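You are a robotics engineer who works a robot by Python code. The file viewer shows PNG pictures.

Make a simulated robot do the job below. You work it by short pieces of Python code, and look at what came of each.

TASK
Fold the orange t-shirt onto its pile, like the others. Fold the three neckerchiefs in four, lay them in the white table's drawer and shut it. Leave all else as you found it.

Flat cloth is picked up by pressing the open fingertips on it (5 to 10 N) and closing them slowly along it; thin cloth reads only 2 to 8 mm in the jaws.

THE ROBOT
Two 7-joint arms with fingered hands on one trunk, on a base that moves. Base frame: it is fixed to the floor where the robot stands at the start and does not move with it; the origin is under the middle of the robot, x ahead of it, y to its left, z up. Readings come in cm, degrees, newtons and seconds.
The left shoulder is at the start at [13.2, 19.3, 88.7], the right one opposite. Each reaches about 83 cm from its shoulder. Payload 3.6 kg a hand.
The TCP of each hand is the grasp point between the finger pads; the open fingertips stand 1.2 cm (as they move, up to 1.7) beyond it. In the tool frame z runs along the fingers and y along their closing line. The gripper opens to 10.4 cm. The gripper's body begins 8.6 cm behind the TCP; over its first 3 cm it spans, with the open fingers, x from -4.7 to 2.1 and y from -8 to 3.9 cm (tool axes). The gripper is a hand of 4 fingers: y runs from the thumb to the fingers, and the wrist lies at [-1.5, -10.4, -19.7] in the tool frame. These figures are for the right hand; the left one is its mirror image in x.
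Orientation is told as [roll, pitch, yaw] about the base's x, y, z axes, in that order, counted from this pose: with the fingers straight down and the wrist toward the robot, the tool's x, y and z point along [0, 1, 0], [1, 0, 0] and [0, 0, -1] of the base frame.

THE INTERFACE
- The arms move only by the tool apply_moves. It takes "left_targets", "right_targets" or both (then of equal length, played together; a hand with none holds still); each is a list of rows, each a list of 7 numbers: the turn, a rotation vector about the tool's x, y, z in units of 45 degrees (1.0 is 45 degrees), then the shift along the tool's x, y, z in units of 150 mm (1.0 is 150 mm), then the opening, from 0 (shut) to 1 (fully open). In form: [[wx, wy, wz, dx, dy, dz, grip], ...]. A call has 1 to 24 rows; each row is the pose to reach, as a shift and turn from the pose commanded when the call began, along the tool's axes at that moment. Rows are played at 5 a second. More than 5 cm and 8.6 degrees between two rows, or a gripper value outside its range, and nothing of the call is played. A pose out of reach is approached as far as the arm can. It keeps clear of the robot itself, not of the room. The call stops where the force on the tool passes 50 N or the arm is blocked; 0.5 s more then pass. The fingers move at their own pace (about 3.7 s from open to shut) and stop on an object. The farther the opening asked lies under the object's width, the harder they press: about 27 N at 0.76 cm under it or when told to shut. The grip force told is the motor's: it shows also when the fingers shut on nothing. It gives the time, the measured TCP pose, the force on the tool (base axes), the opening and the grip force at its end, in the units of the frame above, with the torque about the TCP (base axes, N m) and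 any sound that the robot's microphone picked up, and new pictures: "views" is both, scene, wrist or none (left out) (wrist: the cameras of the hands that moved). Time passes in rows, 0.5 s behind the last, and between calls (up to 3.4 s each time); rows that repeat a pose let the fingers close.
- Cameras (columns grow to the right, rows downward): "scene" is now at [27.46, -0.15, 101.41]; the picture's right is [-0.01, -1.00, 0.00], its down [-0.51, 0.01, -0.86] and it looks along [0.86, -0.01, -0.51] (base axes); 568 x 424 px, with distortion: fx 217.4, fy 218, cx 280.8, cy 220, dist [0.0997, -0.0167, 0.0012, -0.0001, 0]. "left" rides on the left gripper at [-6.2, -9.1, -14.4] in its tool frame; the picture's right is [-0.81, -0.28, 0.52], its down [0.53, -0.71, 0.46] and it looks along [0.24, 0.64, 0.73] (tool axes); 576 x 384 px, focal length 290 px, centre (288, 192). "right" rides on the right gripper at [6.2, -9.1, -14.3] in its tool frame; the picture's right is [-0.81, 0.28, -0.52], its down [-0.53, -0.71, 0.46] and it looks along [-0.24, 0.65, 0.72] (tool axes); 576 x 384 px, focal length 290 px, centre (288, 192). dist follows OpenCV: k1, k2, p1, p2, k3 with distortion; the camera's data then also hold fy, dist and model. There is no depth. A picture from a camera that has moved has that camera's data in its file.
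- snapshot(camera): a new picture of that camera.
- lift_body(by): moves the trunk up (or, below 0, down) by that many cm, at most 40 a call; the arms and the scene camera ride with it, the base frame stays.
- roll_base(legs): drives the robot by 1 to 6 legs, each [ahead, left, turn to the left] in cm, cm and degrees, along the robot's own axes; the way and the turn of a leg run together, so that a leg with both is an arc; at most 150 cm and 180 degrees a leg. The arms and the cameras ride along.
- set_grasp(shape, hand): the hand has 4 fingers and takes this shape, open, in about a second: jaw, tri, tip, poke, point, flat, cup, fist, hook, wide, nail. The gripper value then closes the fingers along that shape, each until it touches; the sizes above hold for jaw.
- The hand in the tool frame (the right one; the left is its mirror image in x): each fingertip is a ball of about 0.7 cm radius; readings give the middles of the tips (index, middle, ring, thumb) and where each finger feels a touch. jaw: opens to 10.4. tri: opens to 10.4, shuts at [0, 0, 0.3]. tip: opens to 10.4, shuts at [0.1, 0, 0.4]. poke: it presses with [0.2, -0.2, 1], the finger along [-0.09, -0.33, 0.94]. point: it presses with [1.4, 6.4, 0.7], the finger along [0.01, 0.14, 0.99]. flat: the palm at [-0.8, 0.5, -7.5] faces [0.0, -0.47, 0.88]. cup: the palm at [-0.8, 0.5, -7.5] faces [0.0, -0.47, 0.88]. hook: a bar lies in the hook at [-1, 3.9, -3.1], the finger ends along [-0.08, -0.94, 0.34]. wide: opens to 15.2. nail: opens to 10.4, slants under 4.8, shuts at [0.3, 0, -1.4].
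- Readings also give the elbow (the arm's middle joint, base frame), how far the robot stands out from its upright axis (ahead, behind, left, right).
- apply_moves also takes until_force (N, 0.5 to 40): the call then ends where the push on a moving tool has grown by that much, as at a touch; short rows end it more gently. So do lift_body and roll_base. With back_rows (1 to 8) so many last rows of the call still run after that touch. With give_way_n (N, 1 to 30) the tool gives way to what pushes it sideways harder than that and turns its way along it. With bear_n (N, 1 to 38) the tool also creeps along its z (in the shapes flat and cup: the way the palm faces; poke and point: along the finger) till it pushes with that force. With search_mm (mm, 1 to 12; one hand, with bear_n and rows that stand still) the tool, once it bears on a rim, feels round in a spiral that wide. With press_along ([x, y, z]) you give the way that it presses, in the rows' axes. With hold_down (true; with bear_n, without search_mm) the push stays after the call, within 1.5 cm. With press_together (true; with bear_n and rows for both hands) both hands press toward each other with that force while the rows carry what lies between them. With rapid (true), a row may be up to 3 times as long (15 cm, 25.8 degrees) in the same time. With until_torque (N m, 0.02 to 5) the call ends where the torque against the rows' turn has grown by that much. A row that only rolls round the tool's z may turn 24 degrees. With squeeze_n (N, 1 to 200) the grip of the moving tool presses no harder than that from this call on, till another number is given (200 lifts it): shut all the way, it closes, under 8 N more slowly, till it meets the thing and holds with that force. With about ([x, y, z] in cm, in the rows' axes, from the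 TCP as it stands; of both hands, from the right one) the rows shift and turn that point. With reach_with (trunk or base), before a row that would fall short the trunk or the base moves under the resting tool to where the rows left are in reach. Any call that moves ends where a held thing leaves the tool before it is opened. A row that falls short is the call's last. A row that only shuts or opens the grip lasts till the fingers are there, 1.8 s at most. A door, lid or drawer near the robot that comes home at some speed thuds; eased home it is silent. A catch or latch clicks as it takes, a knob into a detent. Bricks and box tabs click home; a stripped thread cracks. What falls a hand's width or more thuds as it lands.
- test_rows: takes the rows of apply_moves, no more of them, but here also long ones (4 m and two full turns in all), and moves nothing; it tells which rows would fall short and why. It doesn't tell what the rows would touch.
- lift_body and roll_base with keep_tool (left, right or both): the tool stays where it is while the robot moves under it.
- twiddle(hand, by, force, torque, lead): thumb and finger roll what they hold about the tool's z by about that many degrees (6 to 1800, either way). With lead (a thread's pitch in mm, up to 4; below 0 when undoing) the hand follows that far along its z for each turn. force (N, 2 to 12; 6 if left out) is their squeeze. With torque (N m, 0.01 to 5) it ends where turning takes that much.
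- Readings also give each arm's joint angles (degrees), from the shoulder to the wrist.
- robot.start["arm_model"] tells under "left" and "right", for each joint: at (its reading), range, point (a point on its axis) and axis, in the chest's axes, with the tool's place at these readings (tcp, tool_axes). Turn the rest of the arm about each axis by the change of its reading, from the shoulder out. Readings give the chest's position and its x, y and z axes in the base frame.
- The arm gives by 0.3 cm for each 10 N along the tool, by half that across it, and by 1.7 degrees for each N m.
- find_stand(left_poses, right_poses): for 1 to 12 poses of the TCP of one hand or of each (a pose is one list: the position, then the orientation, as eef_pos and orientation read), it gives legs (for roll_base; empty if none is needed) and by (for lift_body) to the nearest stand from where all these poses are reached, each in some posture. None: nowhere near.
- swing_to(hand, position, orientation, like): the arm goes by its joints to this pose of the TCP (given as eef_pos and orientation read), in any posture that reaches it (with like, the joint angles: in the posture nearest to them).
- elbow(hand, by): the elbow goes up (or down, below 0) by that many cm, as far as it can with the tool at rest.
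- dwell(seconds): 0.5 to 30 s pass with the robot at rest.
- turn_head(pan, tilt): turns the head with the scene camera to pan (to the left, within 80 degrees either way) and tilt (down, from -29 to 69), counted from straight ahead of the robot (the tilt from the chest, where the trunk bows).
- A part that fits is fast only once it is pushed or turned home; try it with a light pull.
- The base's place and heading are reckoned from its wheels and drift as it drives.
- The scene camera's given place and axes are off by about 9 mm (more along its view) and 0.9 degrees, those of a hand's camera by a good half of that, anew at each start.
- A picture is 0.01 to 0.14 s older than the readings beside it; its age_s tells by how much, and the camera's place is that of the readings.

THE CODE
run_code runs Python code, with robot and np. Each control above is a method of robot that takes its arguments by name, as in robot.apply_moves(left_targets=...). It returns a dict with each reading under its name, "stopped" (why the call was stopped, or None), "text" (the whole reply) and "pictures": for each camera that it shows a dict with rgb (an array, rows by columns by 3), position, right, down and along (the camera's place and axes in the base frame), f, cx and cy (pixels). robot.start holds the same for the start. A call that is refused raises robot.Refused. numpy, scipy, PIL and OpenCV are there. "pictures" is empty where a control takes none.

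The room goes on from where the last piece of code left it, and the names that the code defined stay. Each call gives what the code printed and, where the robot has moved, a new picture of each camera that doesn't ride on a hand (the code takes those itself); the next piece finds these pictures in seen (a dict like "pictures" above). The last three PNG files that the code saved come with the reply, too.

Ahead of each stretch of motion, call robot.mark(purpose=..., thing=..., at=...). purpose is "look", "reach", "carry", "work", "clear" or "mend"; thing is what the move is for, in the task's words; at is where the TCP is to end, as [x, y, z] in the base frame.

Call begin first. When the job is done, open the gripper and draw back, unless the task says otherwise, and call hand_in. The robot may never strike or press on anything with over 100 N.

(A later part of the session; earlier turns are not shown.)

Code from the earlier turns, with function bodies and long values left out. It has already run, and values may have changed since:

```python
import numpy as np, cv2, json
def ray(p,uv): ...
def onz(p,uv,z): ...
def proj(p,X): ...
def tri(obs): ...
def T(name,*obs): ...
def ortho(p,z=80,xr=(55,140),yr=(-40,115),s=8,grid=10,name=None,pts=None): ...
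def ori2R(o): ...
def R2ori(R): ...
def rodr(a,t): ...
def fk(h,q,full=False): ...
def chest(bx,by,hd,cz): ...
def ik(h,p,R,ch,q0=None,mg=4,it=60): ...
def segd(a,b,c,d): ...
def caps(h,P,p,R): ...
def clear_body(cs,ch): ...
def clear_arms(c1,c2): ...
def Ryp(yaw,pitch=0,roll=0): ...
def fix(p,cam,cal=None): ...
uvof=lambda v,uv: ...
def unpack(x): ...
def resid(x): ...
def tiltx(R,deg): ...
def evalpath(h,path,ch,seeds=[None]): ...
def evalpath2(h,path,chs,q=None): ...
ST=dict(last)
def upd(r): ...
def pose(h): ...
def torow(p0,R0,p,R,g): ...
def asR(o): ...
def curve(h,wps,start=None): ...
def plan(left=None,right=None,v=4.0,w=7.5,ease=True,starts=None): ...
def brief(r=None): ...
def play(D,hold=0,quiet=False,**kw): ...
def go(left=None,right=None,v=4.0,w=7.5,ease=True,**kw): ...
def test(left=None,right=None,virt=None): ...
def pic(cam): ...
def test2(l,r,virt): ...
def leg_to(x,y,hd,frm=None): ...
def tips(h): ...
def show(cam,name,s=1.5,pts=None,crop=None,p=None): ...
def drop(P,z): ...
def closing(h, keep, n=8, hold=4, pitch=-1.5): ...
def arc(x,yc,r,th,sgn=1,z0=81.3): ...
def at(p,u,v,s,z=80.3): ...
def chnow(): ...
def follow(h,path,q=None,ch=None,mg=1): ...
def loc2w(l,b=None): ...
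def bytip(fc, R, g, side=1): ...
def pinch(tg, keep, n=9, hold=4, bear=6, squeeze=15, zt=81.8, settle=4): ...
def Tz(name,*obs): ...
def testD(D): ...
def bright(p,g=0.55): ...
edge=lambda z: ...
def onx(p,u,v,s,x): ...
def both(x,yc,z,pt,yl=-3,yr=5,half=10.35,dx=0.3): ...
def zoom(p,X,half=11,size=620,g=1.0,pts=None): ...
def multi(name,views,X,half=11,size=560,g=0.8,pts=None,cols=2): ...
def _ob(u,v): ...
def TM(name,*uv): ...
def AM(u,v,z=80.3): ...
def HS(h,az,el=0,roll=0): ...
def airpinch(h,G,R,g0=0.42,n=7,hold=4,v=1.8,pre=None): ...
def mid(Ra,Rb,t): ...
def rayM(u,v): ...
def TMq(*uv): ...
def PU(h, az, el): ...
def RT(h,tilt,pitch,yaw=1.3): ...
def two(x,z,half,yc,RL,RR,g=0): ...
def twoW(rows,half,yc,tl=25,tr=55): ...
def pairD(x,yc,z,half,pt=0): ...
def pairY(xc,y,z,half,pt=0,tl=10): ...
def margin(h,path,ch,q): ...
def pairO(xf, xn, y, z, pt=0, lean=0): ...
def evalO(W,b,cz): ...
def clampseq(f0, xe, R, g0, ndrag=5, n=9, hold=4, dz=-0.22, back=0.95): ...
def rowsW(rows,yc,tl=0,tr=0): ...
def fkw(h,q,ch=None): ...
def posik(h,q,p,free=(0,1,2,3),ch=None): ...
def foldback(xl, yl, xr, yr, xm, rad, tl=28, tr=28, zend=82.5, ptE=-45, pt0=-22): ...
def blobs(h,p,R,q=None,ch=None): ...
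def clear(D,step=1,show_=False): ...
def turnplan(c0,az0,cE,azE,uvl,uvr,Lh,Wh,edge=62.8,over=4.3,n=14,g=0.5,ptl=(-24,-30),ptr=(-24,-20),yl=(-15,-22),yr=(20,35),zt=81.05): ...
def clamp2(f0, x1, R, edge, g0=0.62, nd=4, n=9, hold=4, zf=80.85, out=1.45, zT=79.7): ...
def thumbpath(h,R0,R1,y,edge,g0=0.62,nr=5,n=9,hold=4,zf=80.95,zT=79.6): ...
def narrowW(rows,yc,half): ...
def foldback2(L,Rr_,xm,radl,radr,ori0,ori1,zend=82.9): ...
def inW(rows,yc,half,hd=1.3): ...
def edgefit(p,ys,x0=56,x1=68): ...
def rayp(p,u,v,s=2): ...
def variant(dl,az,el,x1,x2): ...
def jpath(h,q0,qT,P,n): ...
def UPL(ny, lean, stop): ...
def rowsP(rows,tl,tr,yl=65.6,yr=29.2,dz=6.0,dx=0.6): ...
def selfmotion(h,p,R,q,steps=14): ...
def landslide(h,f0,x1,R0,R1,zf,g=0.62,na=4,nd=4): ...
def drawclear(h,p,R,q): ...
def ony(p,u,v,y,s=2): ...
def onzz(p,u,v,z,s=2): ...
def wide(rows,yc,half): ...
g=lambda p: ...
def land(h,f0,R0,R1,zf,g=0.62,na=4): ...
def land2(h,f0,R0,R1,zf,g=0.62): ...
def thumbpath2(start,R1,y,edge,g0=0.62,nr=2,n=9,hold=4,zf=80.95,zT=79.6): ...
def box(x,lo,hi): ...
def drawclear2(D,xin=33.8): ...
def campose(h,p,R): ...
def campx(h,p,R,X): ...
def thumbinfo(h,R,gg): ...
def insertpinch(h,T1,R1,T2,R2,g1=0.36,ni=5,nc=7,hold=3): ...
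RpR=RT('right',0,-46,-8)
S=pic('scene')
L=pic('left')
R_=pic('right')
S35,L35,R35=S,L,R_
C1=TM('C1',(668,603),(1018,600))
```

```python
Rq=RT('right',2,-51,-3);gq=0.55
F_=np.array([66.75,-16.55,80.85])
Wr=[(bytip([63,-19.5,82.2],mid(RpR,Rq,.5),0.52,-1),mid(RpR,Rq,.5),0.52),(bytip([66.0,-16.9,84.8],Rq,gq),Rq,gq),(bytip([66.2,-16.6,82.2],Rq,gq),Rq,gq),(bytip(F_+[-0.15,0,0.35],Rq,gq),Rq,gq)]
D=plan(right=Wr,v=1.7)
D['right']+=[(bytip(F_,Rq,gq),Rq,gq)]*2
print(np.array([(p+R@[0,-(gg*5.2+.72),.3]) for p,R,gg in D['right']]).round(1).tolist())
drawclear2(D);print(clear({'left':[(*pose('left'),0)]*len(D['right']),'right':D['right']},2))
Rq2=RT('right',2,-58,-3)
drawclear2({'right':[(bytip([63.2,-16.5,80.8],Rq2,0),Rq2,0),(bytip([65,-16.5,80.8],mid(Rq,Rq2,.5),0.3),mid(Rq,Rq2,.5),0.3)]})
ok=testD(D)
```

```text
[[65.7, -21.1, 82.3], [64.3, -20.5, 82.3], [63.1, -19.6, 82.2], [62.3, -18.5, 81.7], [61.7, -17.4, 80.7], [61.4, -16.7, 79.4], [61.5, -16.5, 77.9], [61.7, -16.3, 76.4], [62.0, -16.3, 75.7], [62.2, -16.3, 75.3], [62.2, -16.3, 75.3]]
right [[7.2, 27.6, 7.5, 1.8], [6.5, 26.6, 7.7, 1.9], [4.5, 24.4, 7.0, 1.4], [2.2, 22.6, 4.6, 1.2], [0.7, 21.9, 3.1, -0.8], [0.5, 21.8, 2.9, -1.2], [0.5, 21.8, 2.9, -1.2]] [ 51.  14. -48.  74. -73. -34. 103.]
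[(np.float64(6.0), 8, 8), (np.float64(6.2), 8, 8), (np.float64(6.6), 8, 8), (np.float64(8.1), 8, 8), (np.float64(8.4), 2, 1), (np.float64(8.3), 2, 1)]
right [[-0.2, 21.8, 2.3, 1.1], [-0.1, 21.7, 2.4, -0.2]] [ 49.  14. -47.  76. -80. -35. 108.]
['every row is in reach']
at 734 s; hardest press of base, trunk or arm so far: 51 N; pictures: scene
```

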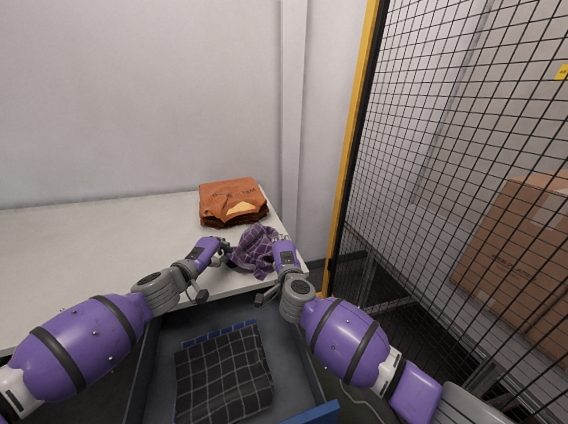

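```python
def armclr(h,p,R,q,xin=33.8):
    q,e,P=ik(h,np.array(p),R,chnow(),q);pts=[(P[5]+(P[3]-P[5])*t,6.5) for t in np.linspace(0,1,11)]+blobs(h,p,R)[0]
    return [round(float(min(box(x,lo,hi)-r for x,r in pts)),1) for lo,hi in(((xin-1.6,-30,62),(xin,15.8,77)),((xin,-23.5,64),(63,-22.3,74.5)))],q,P
q0=np.array(ST['right_joint angles'])
for pt,pt2,tl in((-51,-58,2),(-44,-48,2),(-42,-46,6),(-40,-45,0)):
    q=q0;Ra=RT('right',tl,pt,-3);Rb=RT('right',tl,pt2,-3)
    for p,R in((bytip([66,-16.9,84.8],Ra,.5),Ra),(bytip(F_,Ra,.5),Ra),(bytip([63.4,-16.5,80.8],Rb,0),Rb)):
        c,q,P=armclr('right',p,R,q);print(pt,c,P[3].round(0),P[5].round(0),end=' | ')
    print()
```

```text
-51 [4.1, 6.4] [ 17. -33.  90.] [ 42. -18.  87.] | -51 [1.4, 3.1] [ 18. -31.  89.] [ 42. -17.  83.] | -51 [0.1, 2.3] [ 16. -32.  89.] [ 40. -17.  82.] | 
-44 [6.5, 7.4] [ 18. -35.  91.] [ 42. -18.  90.] | -44 [3.6, 5.3] [ 18. -33.  90.] [ 43. -17.  86.] | -44 [3.4, 5.7] [ 17. -33.  89.] [ 41. -18.  86.] | 
-42 [7.2, 7.5] [ 19. -36.  91.] [ 42. -19.  90.] | -42 [4.2, 5.3] [ 18. -33.  90.] [ 43. -19.  86.] | -42 [4.0, 5.9] [ 17. -34.  90.] [ 41. -19.  87.] | 
-40 [7.8, 7.7] [ 19. -35.  91.] [ 42. -17.  91.] | -40 [5.1, 5.5] [ 19. -33.  90.] [ 43. -17.  87.] | -40 [4.4, 6.1] [ 17. -33.  90.] [ 41. -17.  87.] |
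at 734 s; hardest press of base, trunk or arm so far: 51 N; pictures: none, as the robot has not moved
```

```python
Rq=RT('right',2,-44,-3);gq=0.52
Wr=[(bytip([63,-19.5,82.2],mid(RpR,Rq,.5),0.5,-1),mid(RpR,Rq,.5),0.5),(bytip([66.1,-16.9,84.6],Rq,gq),Rq,gq),(bytip([66.3,-16.6,82.2],Rq,gq),Rq,gq),(bytip(F_+[-0.1,0,0.35],Rq,gq),Rq,gq)]
D=plan(right=Wr,v=1.7)
D['right']+=[(bytip(F_,Rq,gq),Rq,gq)]*2
print(np.array([(p+R@[0,-(gg*5.2+.72),.3]) for p,R,gg in D['right']]).round(1).tolist())
F0=np.array(ST['right_force'])
if testD(D):
    robot.mark(purpose='reach',thing='purple neckerchief (corner at the table edge)',at=np.round(D['right'][-1][0],1).tolist())
    r=play(D)
    S=pic('scene'); L=pic('left'); R_=pic('right');print(np.array(ST['right_force'])-F0,tips('right').round(2))
    multi('a.png',[L,R_],[65.5,-16,80.5],half=6,size=780,g=0.7)
```

```text
[[65.6, -21.1, 82.3], [64.1, -20.3, 82.3], [62.8, -19.3, 82.2], [61.9, -18.0, 81.5], [61.2, -16.9, 80.5], [61.2, -16.5, 78.9], [61.4, -16.3, 77.3], [61.7, -16.3, 76.5], [61.8, -16.3, 76.2], [61.8, -16.3, 76.2]]
['every row is in reach']
t 736.4 stop: None base [-0.03, -4.37, -7.1] chest [5.4, -5.01, 117.89]
  l [70.48, -6.95, 86.54] [-12.3, -42.1, -25.7] F [-0.9, -1.5, 1.4] w 0.43 13.9 q [74.5, 31.0, -61.3, 75.2, -11.9, -8.9, 76.6]
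  r [64.02, -16.42, 78.83] [2.0, -44.5, -2.9] F [1.2, -0.2, 0.3] w 5.29 0.0 q [53.3, 16.5, -49.8, 80.0, -51.7, -36.6, 86.9]
   > right joints allow a turn about the tool's z of: [90.0, -250.0]
   > hardest press of base, trunk or arm so far: 51 N
   > stops so far: 1
[-0.1  0.4  1.3] [[ 66.75 -15.99  80.9 ]
 [ 66.69 -17.71  80.94]
 [ 66.4  -19.32  81.1 ]
 [ 61.8  -16.33  76.27]]
at 736 s; hardest press of base, trunk or arm so far: 51 N; pictures: scene, a.png
```

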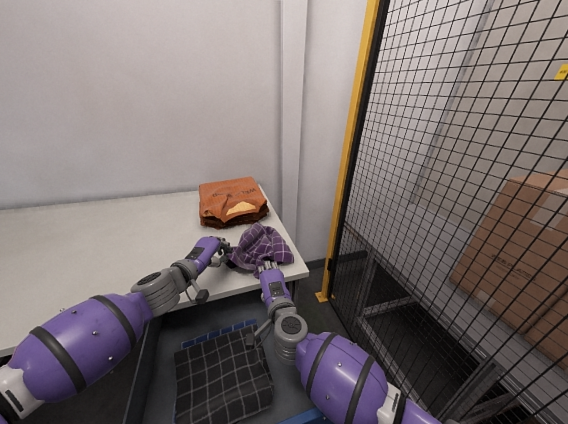

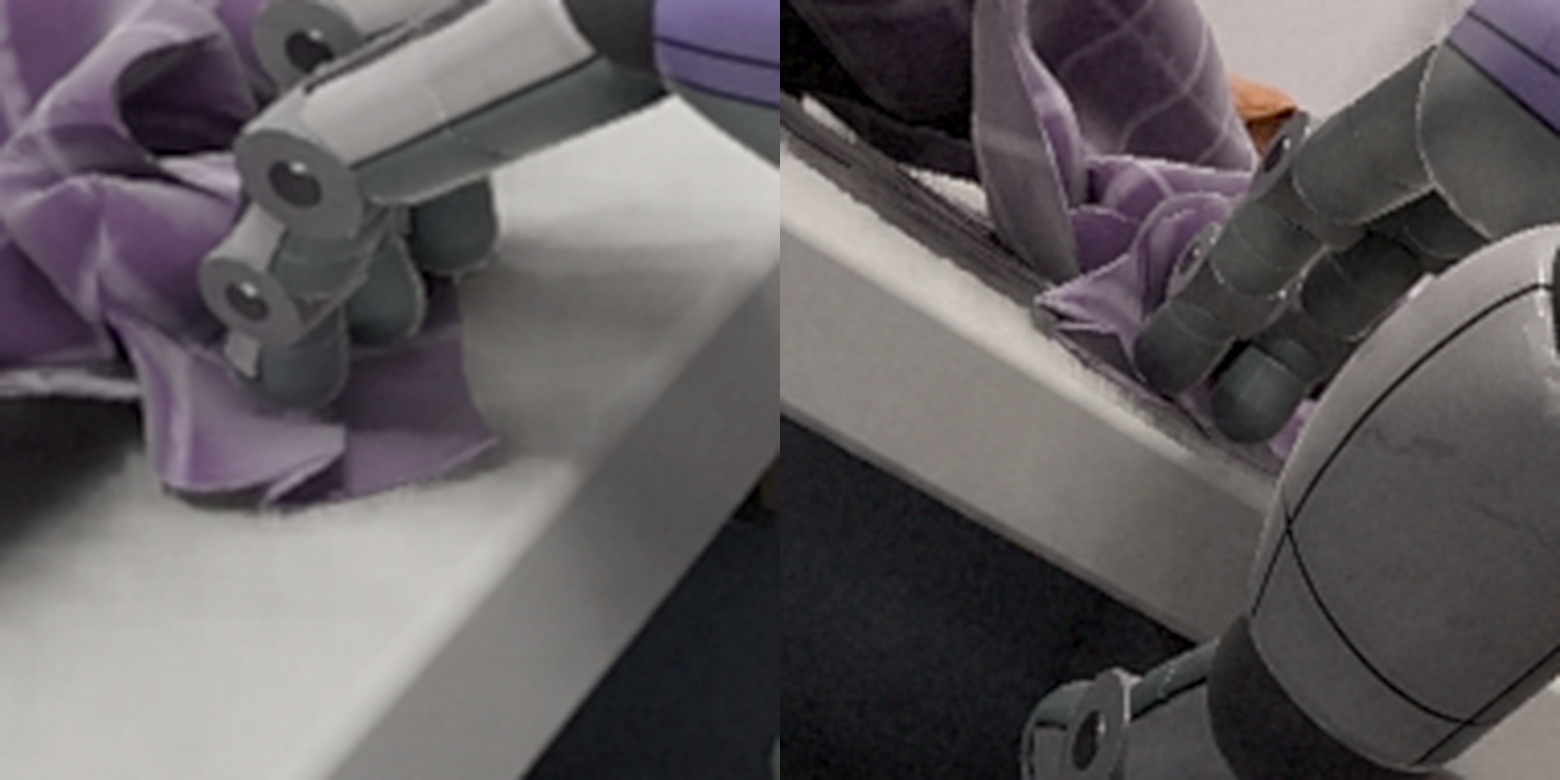

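```python
Rq2=RT('right',2,-48,-3);seq=[]
n=10
seq.append((bytip([66.7,-16.55,80.72],Rq,gq),Rq,gq))
for i in range(n+4):
    t=min(1,(i+1)/n);gg=gq*(1-t);Rm=mid(Rq,Rq2,t);d=gg*10.4+1.44
    xT=61.8+(62.45-61.8)*min(1,t*1.6)
    seq.append((bytip([xT+d*Rm[0,1],-16.55,80.72-0.15*t**4],Rm,gg),Rm,gg))
D={'right':seq}
print(np.array([np.r_[(p+R@[0,(gg*5.2+.72),.4])[[0,2]],(p+R@[0,-(gg*5.2+.72),.3])[[0,2]]] for p,R,gg in seq]).round(1).tolist())
if testD(D):
    r=play(D,squeeze_n=16)
    S=pic('scene'); L=pic('left'); R_=pic('right');print(np.array(ST['right_force'])-F0,tips('right').round(2))
    multi('a.png',[L,R_],[63.5,-16,80.5],half=6,size=780,g=0.7)
```

```text
[[66.7, 80.7, 61.7, 76.0], [66.4, 80.7, 61.8, 76.4], [66.1, 80.7, 61.9, 76.7], [65.8, 80.7, 62.0, 77.1], [65.5, 80.7, 62.1, 77.4], [65.2, 80.7, 62.2, 77.8], [64.9, 80.7, 62.4, 78.2], [64.5, 80.7, 62.4, 78.5], [64.2, 80.7, 62.4, 78.9], [63.8, 80.6, 62.4, 79.2], [63.4, 80.6, 62.4, 79.6], [63.4, 80.6, 62.4, 79.6], [63.4, 80.6, 62.4, 79.6], [63.4, 80.6, 62.4, 79.6], [63.4, 80.6, 62.4, 79.6]]
['every row is in reach']
t 739.6 stop: None base [-0.03, -4.37, -7.1] chest [5.34, -5.0, 117.9]
  l [70.43, -6.95, 86.57] [-12.3, -42.1, -25.7] F [-0.8, -1.4, 1.4] w 0.43 14.5 q [74.5, 31.0, -61.3, 75.2, -11.9, -8.9, 76.6]
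  r [62.64, -16.55, 80.74] [1.6, -47.9, -2.5] F [1.8, -0.1, 7.8] w 0.0 15.8 q [50.5, 18.2, -48.8, 85.5, -55.6, -37.7, 87.7]
   > left_mean force: [-0.84, -1.5, 1.44]
   > right_mean force: [1.99, 0.05, 6.2]
   > right joints allow a turn about the tool's z of: [100.0, -320.0]
   > hardest press of base, trunk or arm so far: 51 N
   > stops so far: 1
[0.5 0.5 8.8] [[ 63.64 -15.99  81.03]
 [ 63.46 -17.7   80.83]
 [ 62.65 -19.25  80.72]
 [ 62.71 -16.61  80.32]]
at 740 s; hardest press of base, trunk or arm so far: 51 N; pictures: scene, a.png
```

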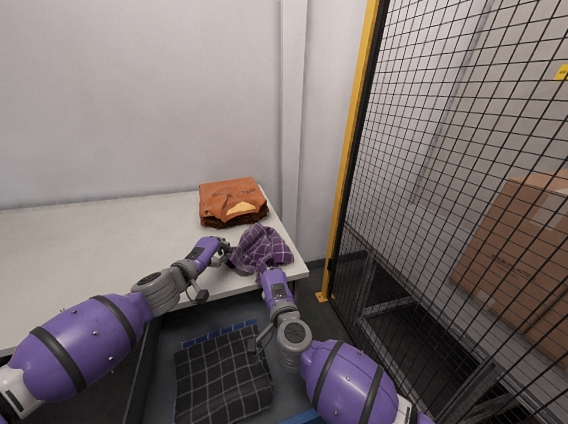

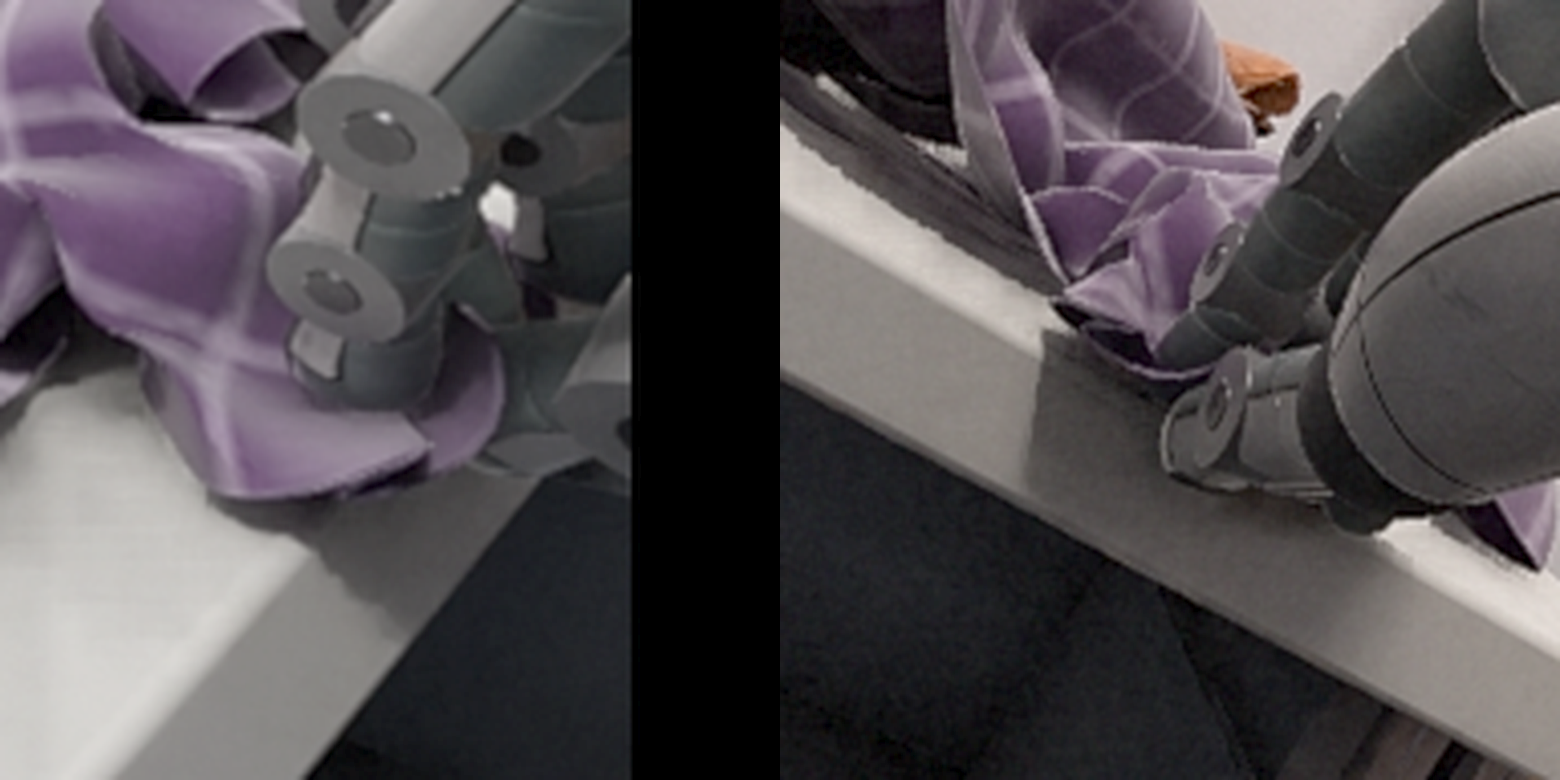

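```python
RL3=RT('left',12,-40,-16);RR3=RT('right',12,-40,8)
Wl=[([69.5,-5.5,89],mid(pose('left')[1],RL3,.3),0),([65,0,100],RL3,0)]
Wr=[([62.8,-16.8,85],mid(pose('right')[1],RR3,.3),0),([63.5,-19,100],RR3,0)]
D=plan(Wl,Wr,v=2.2);print([float(x[0]) for x in clear(D,2)]);follow('left',Wl);follow('right',Wr)
if testD(D):
    robot.mark(purpose='work',thing='purple neckerchief (spread it)',at=[63.5,-19,100])
    r=play(D)
    S=pic('scene'); L=pic('left'); R_=pic('right')
    show('scene','a.png',5,p=g(S),crop=(170,170,370,330)); show('left','b.png',1.6,p=g(L)); show('right','c.png',1.6,p=g(R_))
```

```text
[7.9, 8.0, 9.1, 11.1, 13.7]
l [69.5 -5.5 89. ] [ 76.  36. -63.  84.  -9. -17.  78.] e0.0 elb [ 32.  27. 100.]
l [ 65   0 100] [ 86.  53. -66. 111.   7. -38.  76.] e0.0 elb [ 31.  35. 107.]
r [ 62.8 -16.8  85. ] [ 55.  25. -50.  94. -36. -37.  76.] e0.0 elb [ 18. -37.  92.]
r [ 63.5 -19.  100. ] [ 81.  43. -58. 106.  15. -37.  61.] e0.0 elb [ 23. -46. 103.]
['every row is in reach']
t 742.0 stop: None base [-0.03, -4.37, -7.1] chest [5.41, -5.02, 117.88]
  l [65.05, -0.04, 99.99] [-12.0, -40.1, -16.1] F [-0.9, -1.2, 1.2] w 0.43 13.7 q [84.8, 52.5, -65.0, 111.0, 7.3, -38.3, 75.3]
  r [63.53, -19.08, 99.53] [12.3, -39.6, 7.3] F [0.7, -0.7, -0.8] w 0.0 15.8 q [81.2, 42.9, -59.0, 106.2, 13.4, -37.0, 62.5]
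   > left joints allow a turn about the tool's z of: [320.0, -140.0]
   > right joints allow a turn about the tool's z of: [130.0, -320.0]
   > hardest press of base, trunk or arm so far: 51 N
   > stops so far: 1
at 742 s; hardest press of base, trunk or arm so far: 51 N; pictures: scene, a.png, b.png, c.png
```

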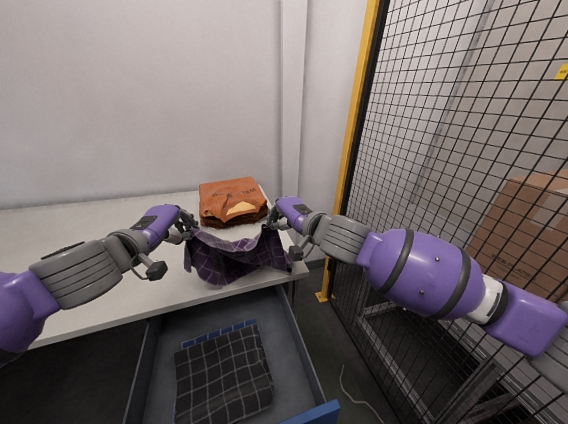

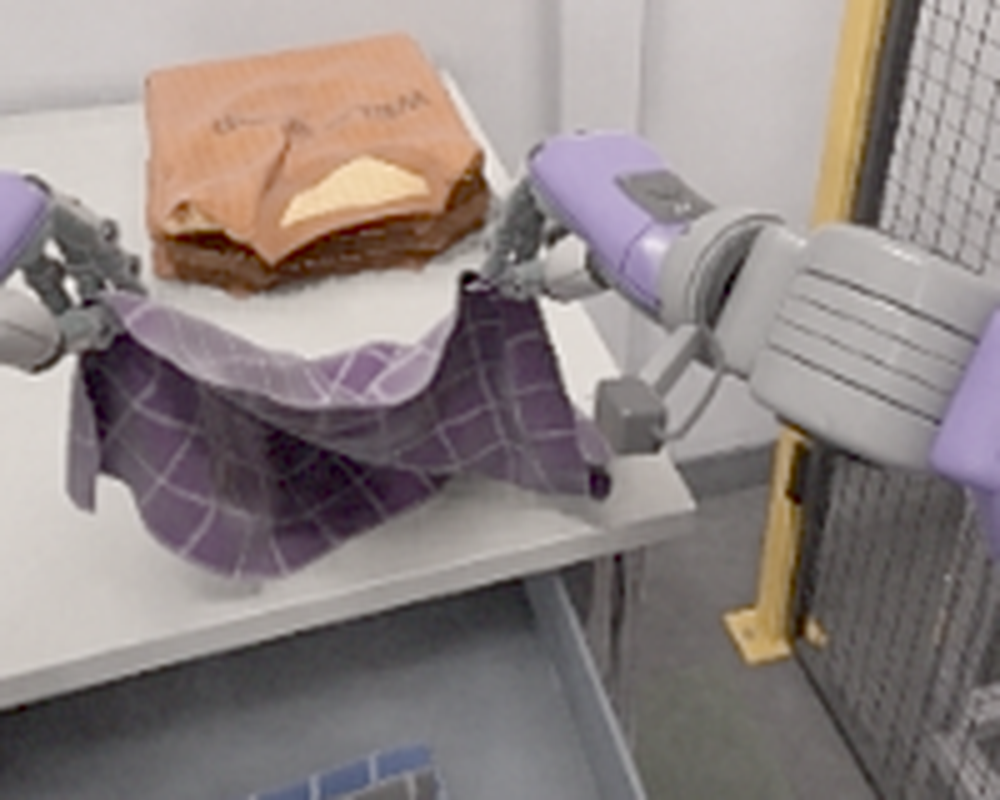

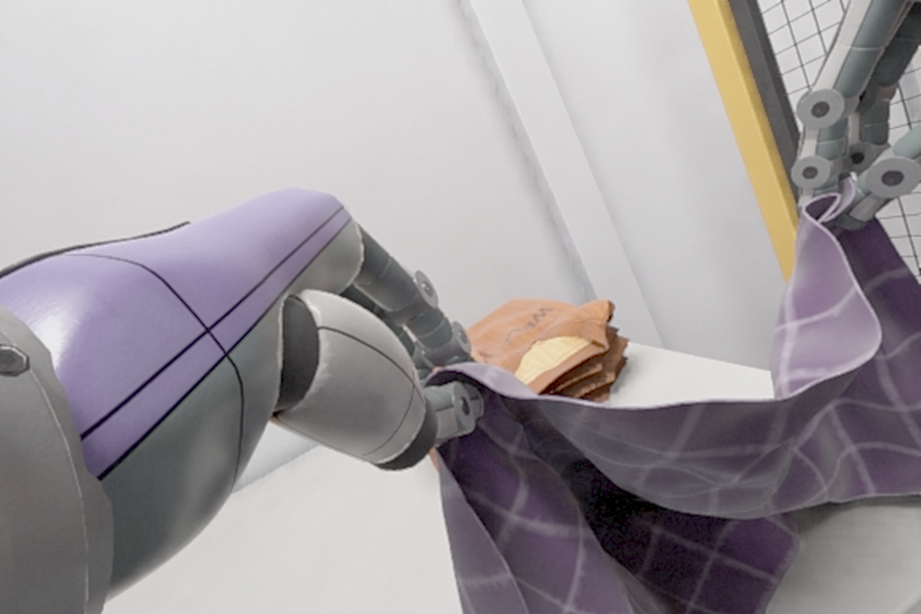

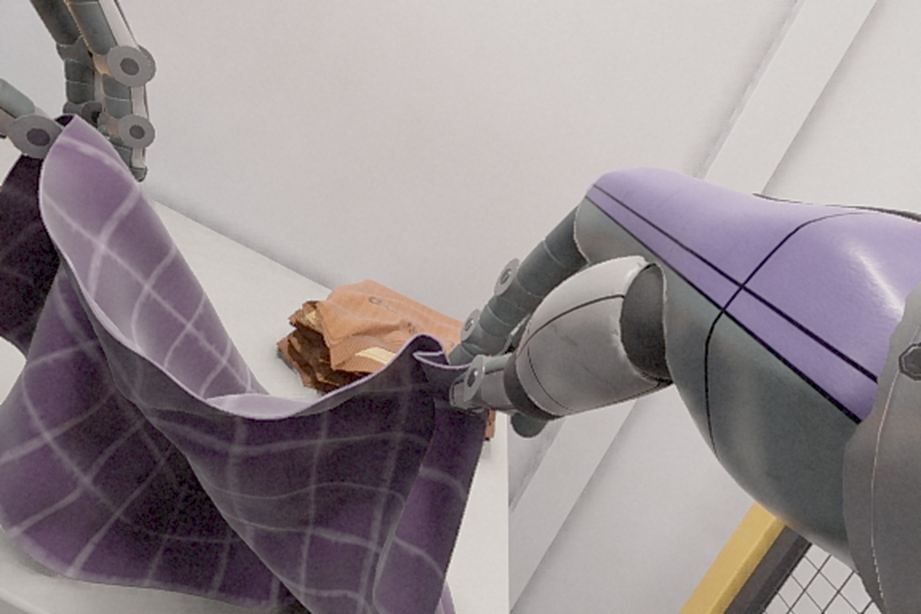

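```python
RL4=RT('left',6,-46,-6)
D=plan(left=[([63.5,5.5,98.5],RL4,0)],v=1.6)
F0={h:np.array(ST[h+'_force']) for h in('left','right')}
if testD(D):
    r=play(D,hold=1)
    S=pic('scene'); L=pic('left'); R_=pic('right');print({h:(np.array(ST[h+'_force'])-F0[h]).round(1) for h in F0})
    show('scene','a.png',5,p=g(S),crop=(150,170,350,330)); show('left','b.png',1.6,p=g(L)); show('right','c.png',1.6,p=g(R_))
```

```text
['every row is in reach']
t 744.4 stop: None base [-0.03, -4.37, -7.1] chest [5.42, -5.02, 117.88]
  l [63.52, 5.51, 98.49] [-6.1, -45.9, -6.0] F [-1.0, -1.0, 1.3] w 0.43 14.2 q [72.3, 54.8, -59.2, 119.0, -13.8, -53.4, 83.8]
  r [63.54, -19.05, 99.51] [12.3, -39.7, 7.3] F [0.7, -0.8, -0.7] w 0.0 16.4 q [81.1, 42.9, -59.0, 106.2, 13.3, -37.0, 62.6]
   > left joints allow a turn about the tool's z of: [320.0, -140.0]
   > hardest press of base, trunk or arm so far: 51 N
   > stops so far: 1
{'left': array([-0.1,  0.2,  0.1]), 'right': array([ 0. , -0.1,  0.1])}
at 745 s; hardest press of base, trunk or arm so far: 51 N; pictures: scene, a.png, b.png, c.png
```

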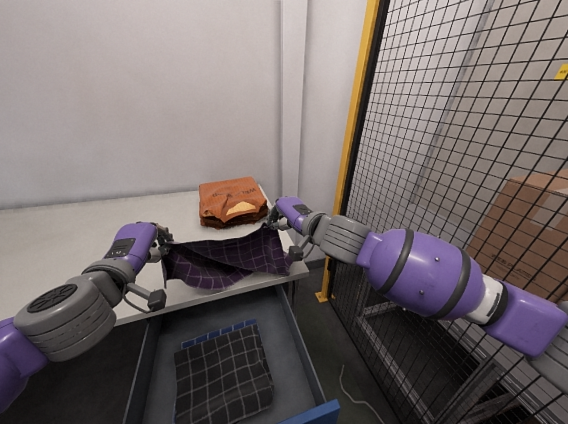

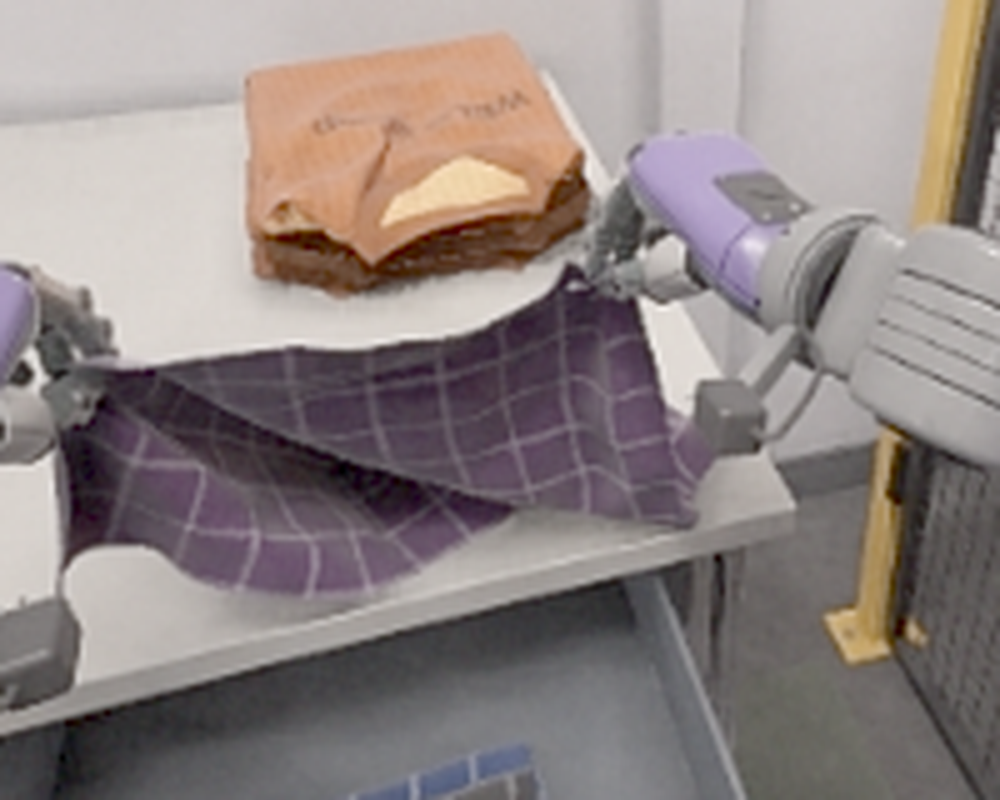

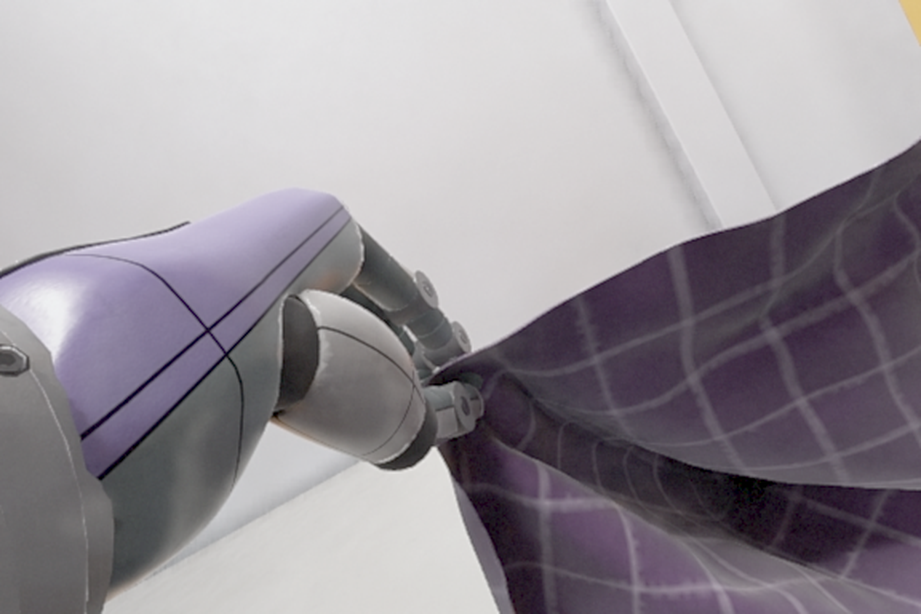

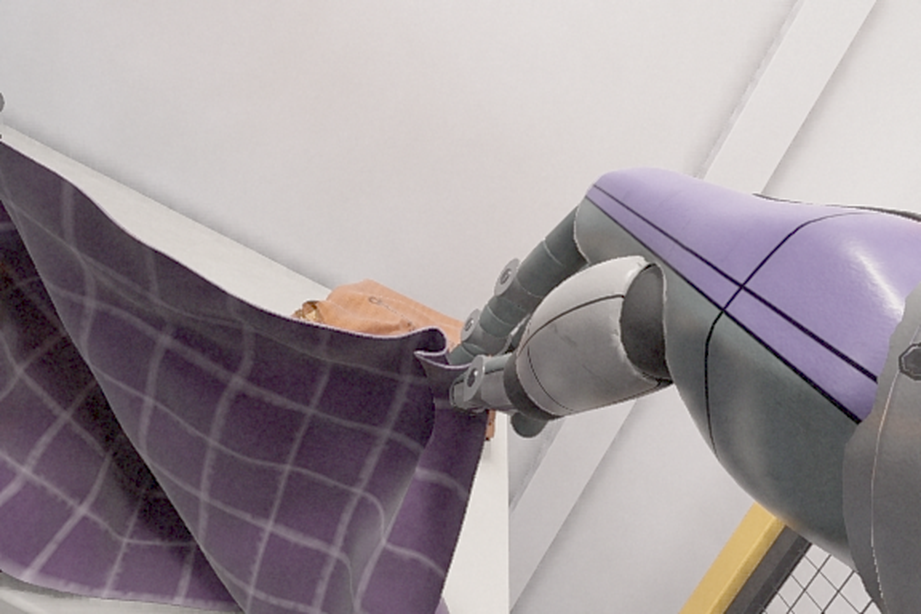

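```python
S36,L36,R36=S,L,R_
robot.mark(purpose='work',thing='purple neckerchief (slide along the hem to its corner)',at=[63.3,10.5,98.5])
p,R0=pose('left')
D={'left':[(p,R0,0)]*2+[(np.array([63.5,5.5,98.5])+np.array([-0.2,5,0])*(i+1)/7,RL4,0) for i in range(7)]}
r=play(D,hold=1,squeeze_n=3)
S=pic('scene'); L=pic('left'); R_=pic('right');print({h:(np.array(ST[h+'_force'])-F0[h]).round(1) for h in F0},ST['left_fingertips'])
show('scene','a.png',5,p=g(S),crop=(120,170,340,330)); show('left','b.png',1.6,p=g(L)); show('right','c.png',1.6,p=g(R_))
```

```text
t 746.9 stop: None base [-0.03, -4.37, -7.1] chest [5.41, -5.0, 117.88]
  l [63.22, 10.45, 98.44] [-6.2, -45.9, -6.1] F [-1.4, -2.6, 1.3] w 0.1 2.8 q [69.9, 63.6, -57.5, 119.6, -14.0, -46.6, 88.8]
  r [63.53, -18.98, 99.52] [12.4, -39.7, 7.4] F [0.9, 1.1, -0.7] w 0.0 16.5 q [81.1, 42.8, -59.0, 106.2, 13.3, -37.0, 62.6]
   > left joints allow a turn about the tool's z of: [310.0, -150.0]
   > hardest press of base, trunk or arm so far: 51 N
   > stops so far: 1
{'left': array([-0.5, -1.4,  0.1]), 'right': array([0.2, 1.8, 0.1])} [[-0.59, 0.76, 0.34], [1.16, 0.71, 0.29], [2.82, 0.28, 0.01], [-0.05, -0.55, 0.17]]
at 747 s; hardest press of base, trunk or arm so far: 51 N; pictures: scene, a.png, b.png, c.png
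```

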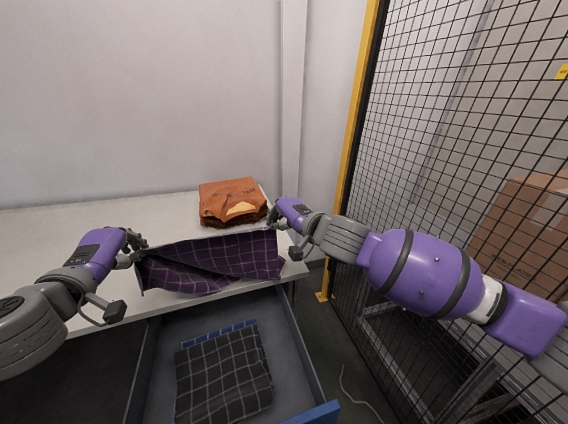

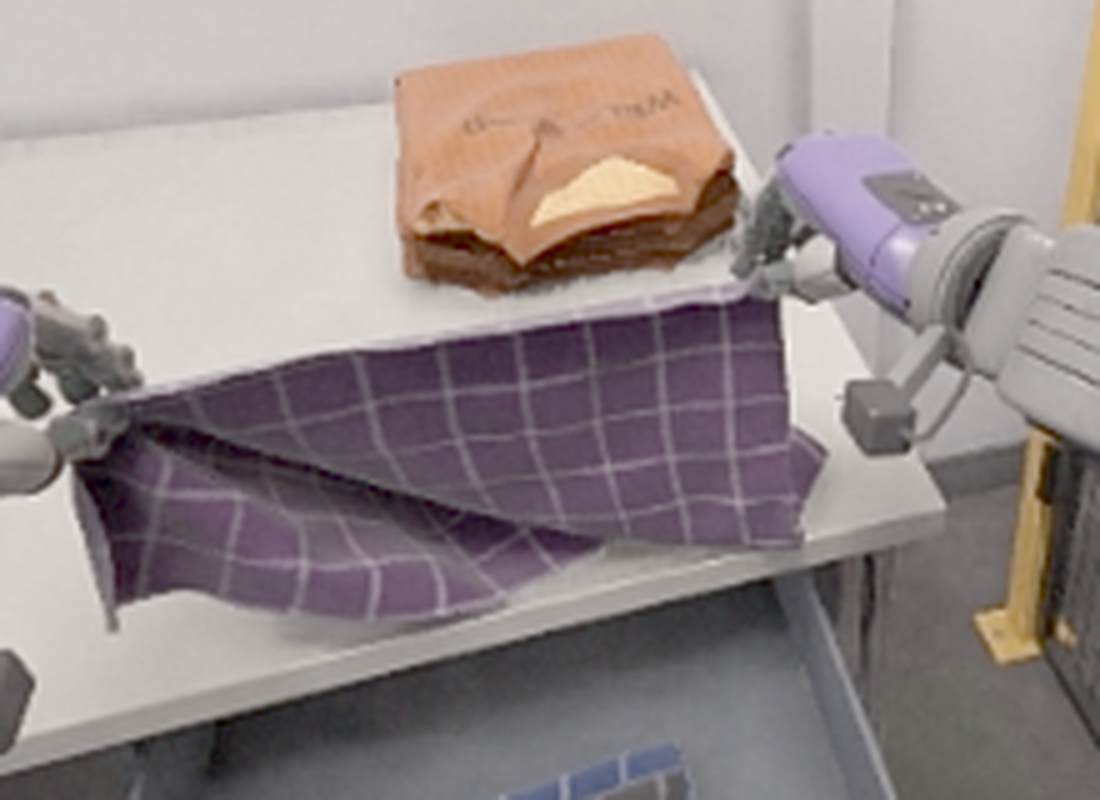

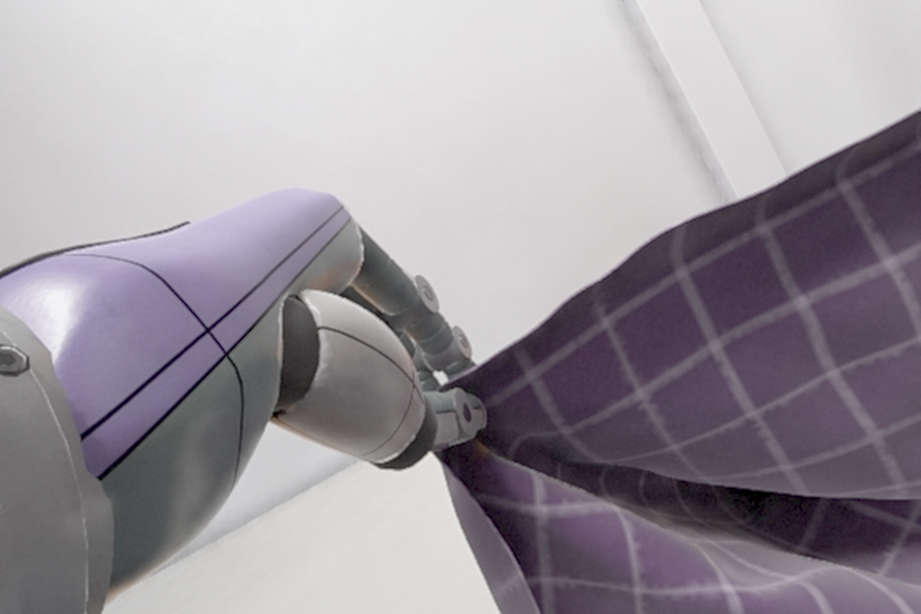

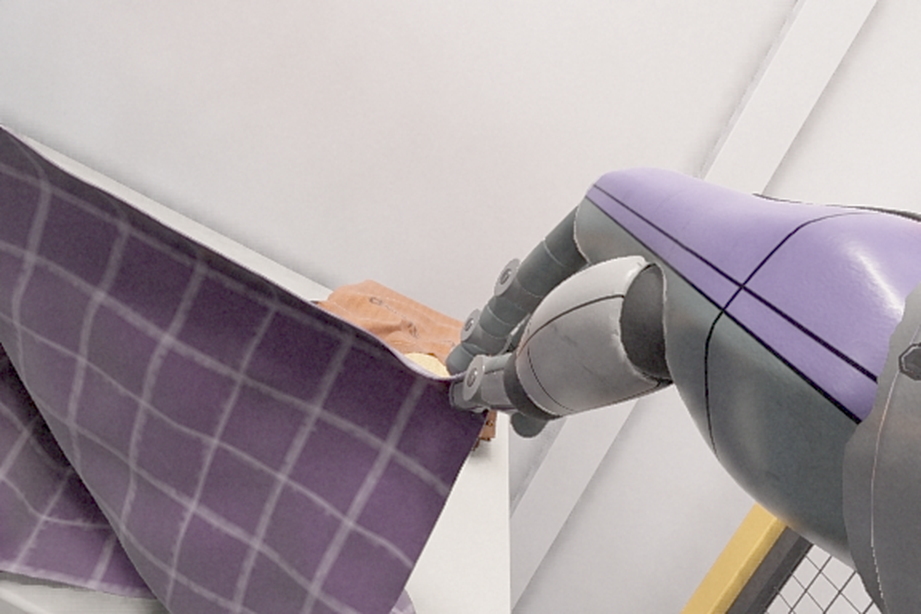

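```python
S37,L37,R37=S,L,R_
D={'left':[(np.array([63.3,10.5,98.5])+np.array([-0.2,5,0])*(i+1)/7,RL4,0) for i in range(7)]}
r=play(D,hold=1)
S=pic('scene'); L=pic('left'); R_=pic('right');print({h:(np.array(ST[h+'_force'])-F0[h]).round(1) for h in F0},ST['left_fingertips'])
show('scene','a.png',5,p=g(S),crop=(80,170,320,330)); show('left','b.png',4,p=g(L),crop=(220,160,460,384)); show('right','c.png',1.6,p=g(R_))
```

```text
t 749.5 stop: None base [-0.03, -4.37, -7.1] chest [5.42, -5.02, 117.88]
  l [63.11, 15.56, 98.54] [-5.5, -46.4, -6.0] F [-1.0, -2.1, 1.2] w 0.08 3.5 q [65.3, 71.2, -53.8, 118.5, -16.9, -39.5, 94.9]
  r [63.55, -19.04, 99.49] [12.3, -39.7, 7.3] F [0.8, 0.7, -0.5] w 0.0 15.8 q [81.1, 42.9, -59.0, 106.1, 13.3, -37.0, 62.6]
   > left joints allow a turn about the tool's z of: [300.0, -130.0]
   > hardest press of base, trunk or arm so far: 51 N
   > stops so far: 1
{'left': array([-0.1, -0.9,  0. ]), 'right': array([0.1, 1.4, 0.3])} [[-0.59, 0.76, 0.34], [1.16, 0.71, 0.29], [2.82, 0.28, 0.01], [-0.12, -0.59, 0.15]]
at 750 s; hardest press of base, trunk or arm so far: 51 N; pictures: scene, a.png, b.png, c.png
```

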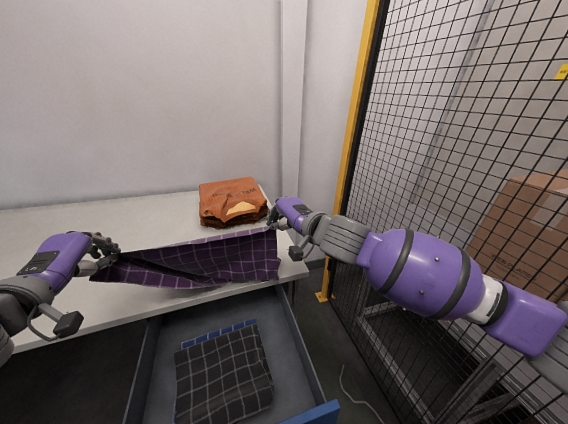

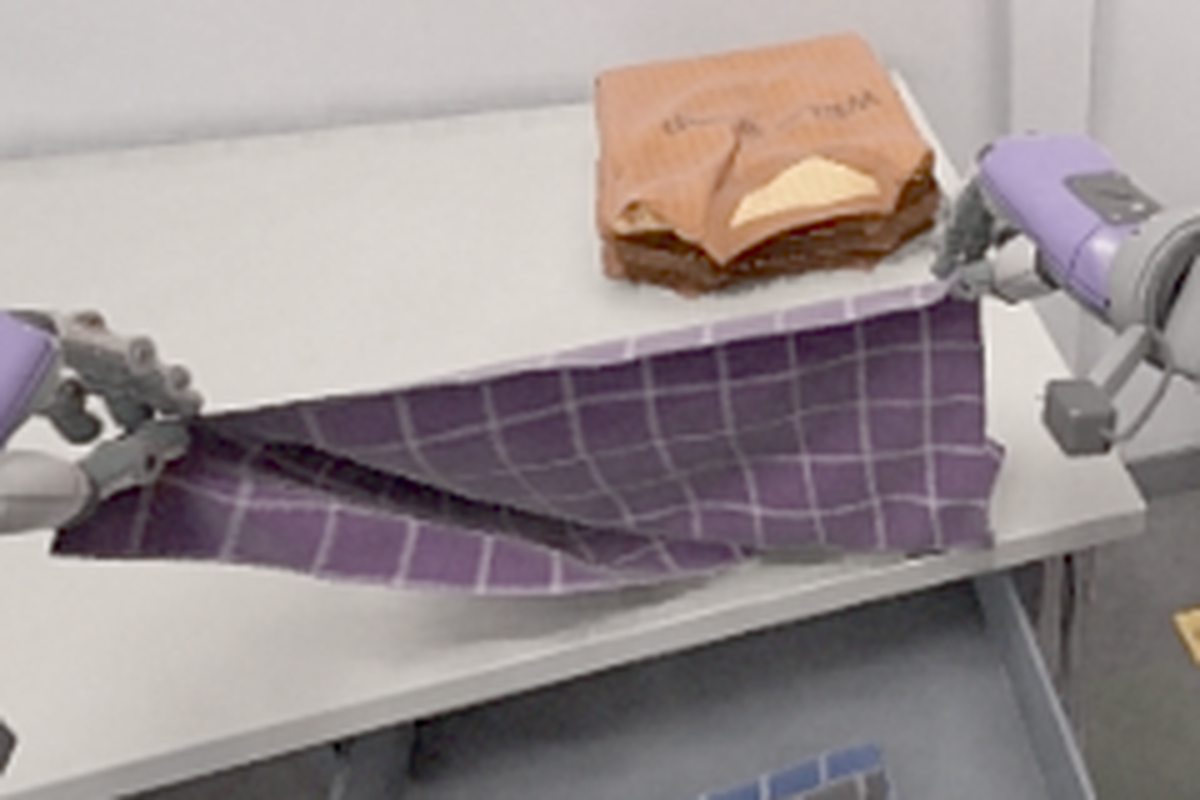

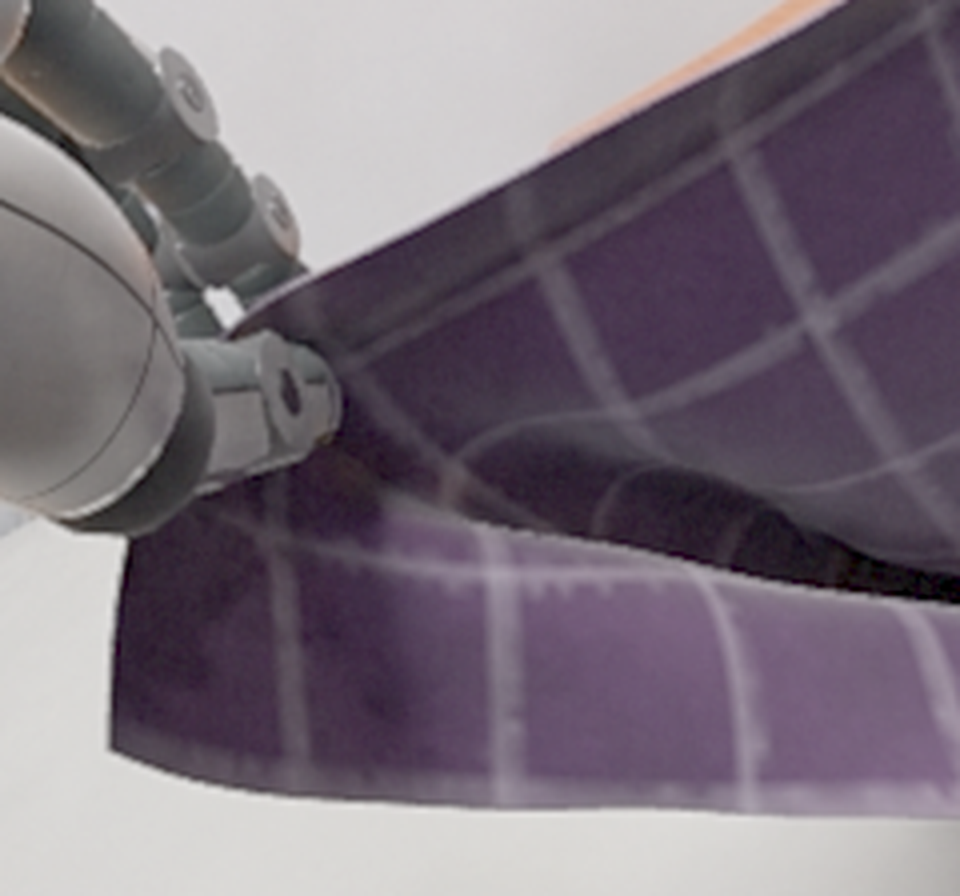

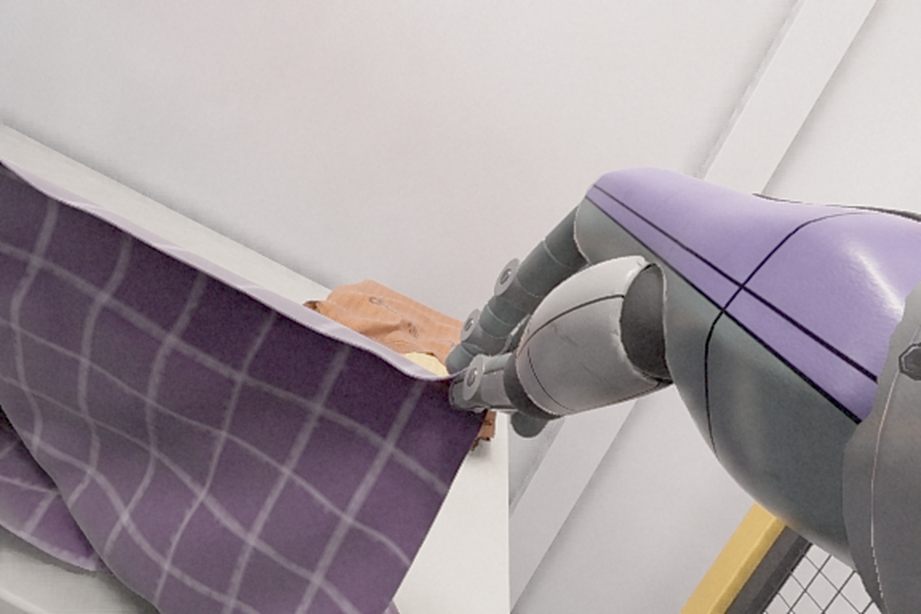

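```python
D={'left':[(np.array([63.1,15.5,98.5])+np.array([-0.15,3.9,0])*(i+1)/6,RL4,0) for i in range(6)]}
r=play(D,hold=1,quiet=True)
pl=np.array([62.95,19.4,98.5])
r=play({'left':[(pl,RL4,0),(pl,RL4,0),(pl+[0,-0.5,0],RL4,0),(pl+[0,-1.0,0],RL4,0)]},squeeze_n=15)
S=pic('scene'); L=pic('left'); R_=pic('right');print({h:(np.array(ST[h+'_force'])-F0[h]).round(1) for h in F0},ST['left_fingertips'])
show('scene','a.png',5,p=g(S),crop=(60,170,320,330)); show('left','b.png',4,p=g(L),crop=(220,160,460,384))
```

```text
t 753.1 stop: None base [-0.03, -4.37, -7.1] chest [5.43, -5.02, 117.88]
  l [62.92, 18.47, 98.52] [-5.6, -45.9, -6.1] F [-1.3, -1.2, 1.1] w 0.0 15.0 q [65.3, 76.2, -54.7, 117.1, -18.9, -34.9, 100.4]
  r [63.56, -19.07, 99.49] [12.3, -39.7, 7.3] F [0.9, -0.3, -0.8] w 0.0 16.1 q [81.1, 42.9, -59.0, 106.2, 13.3, -37.0, 62.6]
   > left joints allow a turn about the tool's z of: [290.0, -130.0]
   > hardest press of base, trunk or arm so far: 51 N
   > stops so far: 1
{'left': array([-0.4,  0. , -0.1]), 'right': array([0.2, 0.4, 0. ])} [[-0.68, 0.69, 0.44], [1.03, 0.5, 0.29], [2.77, 0.21, 0.01], [-0.08, -0.37, 0.19]]
at 753 s; hardest press of base, trunk or arm so far: 51 N; pictures: scene, a.png, b.png
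```

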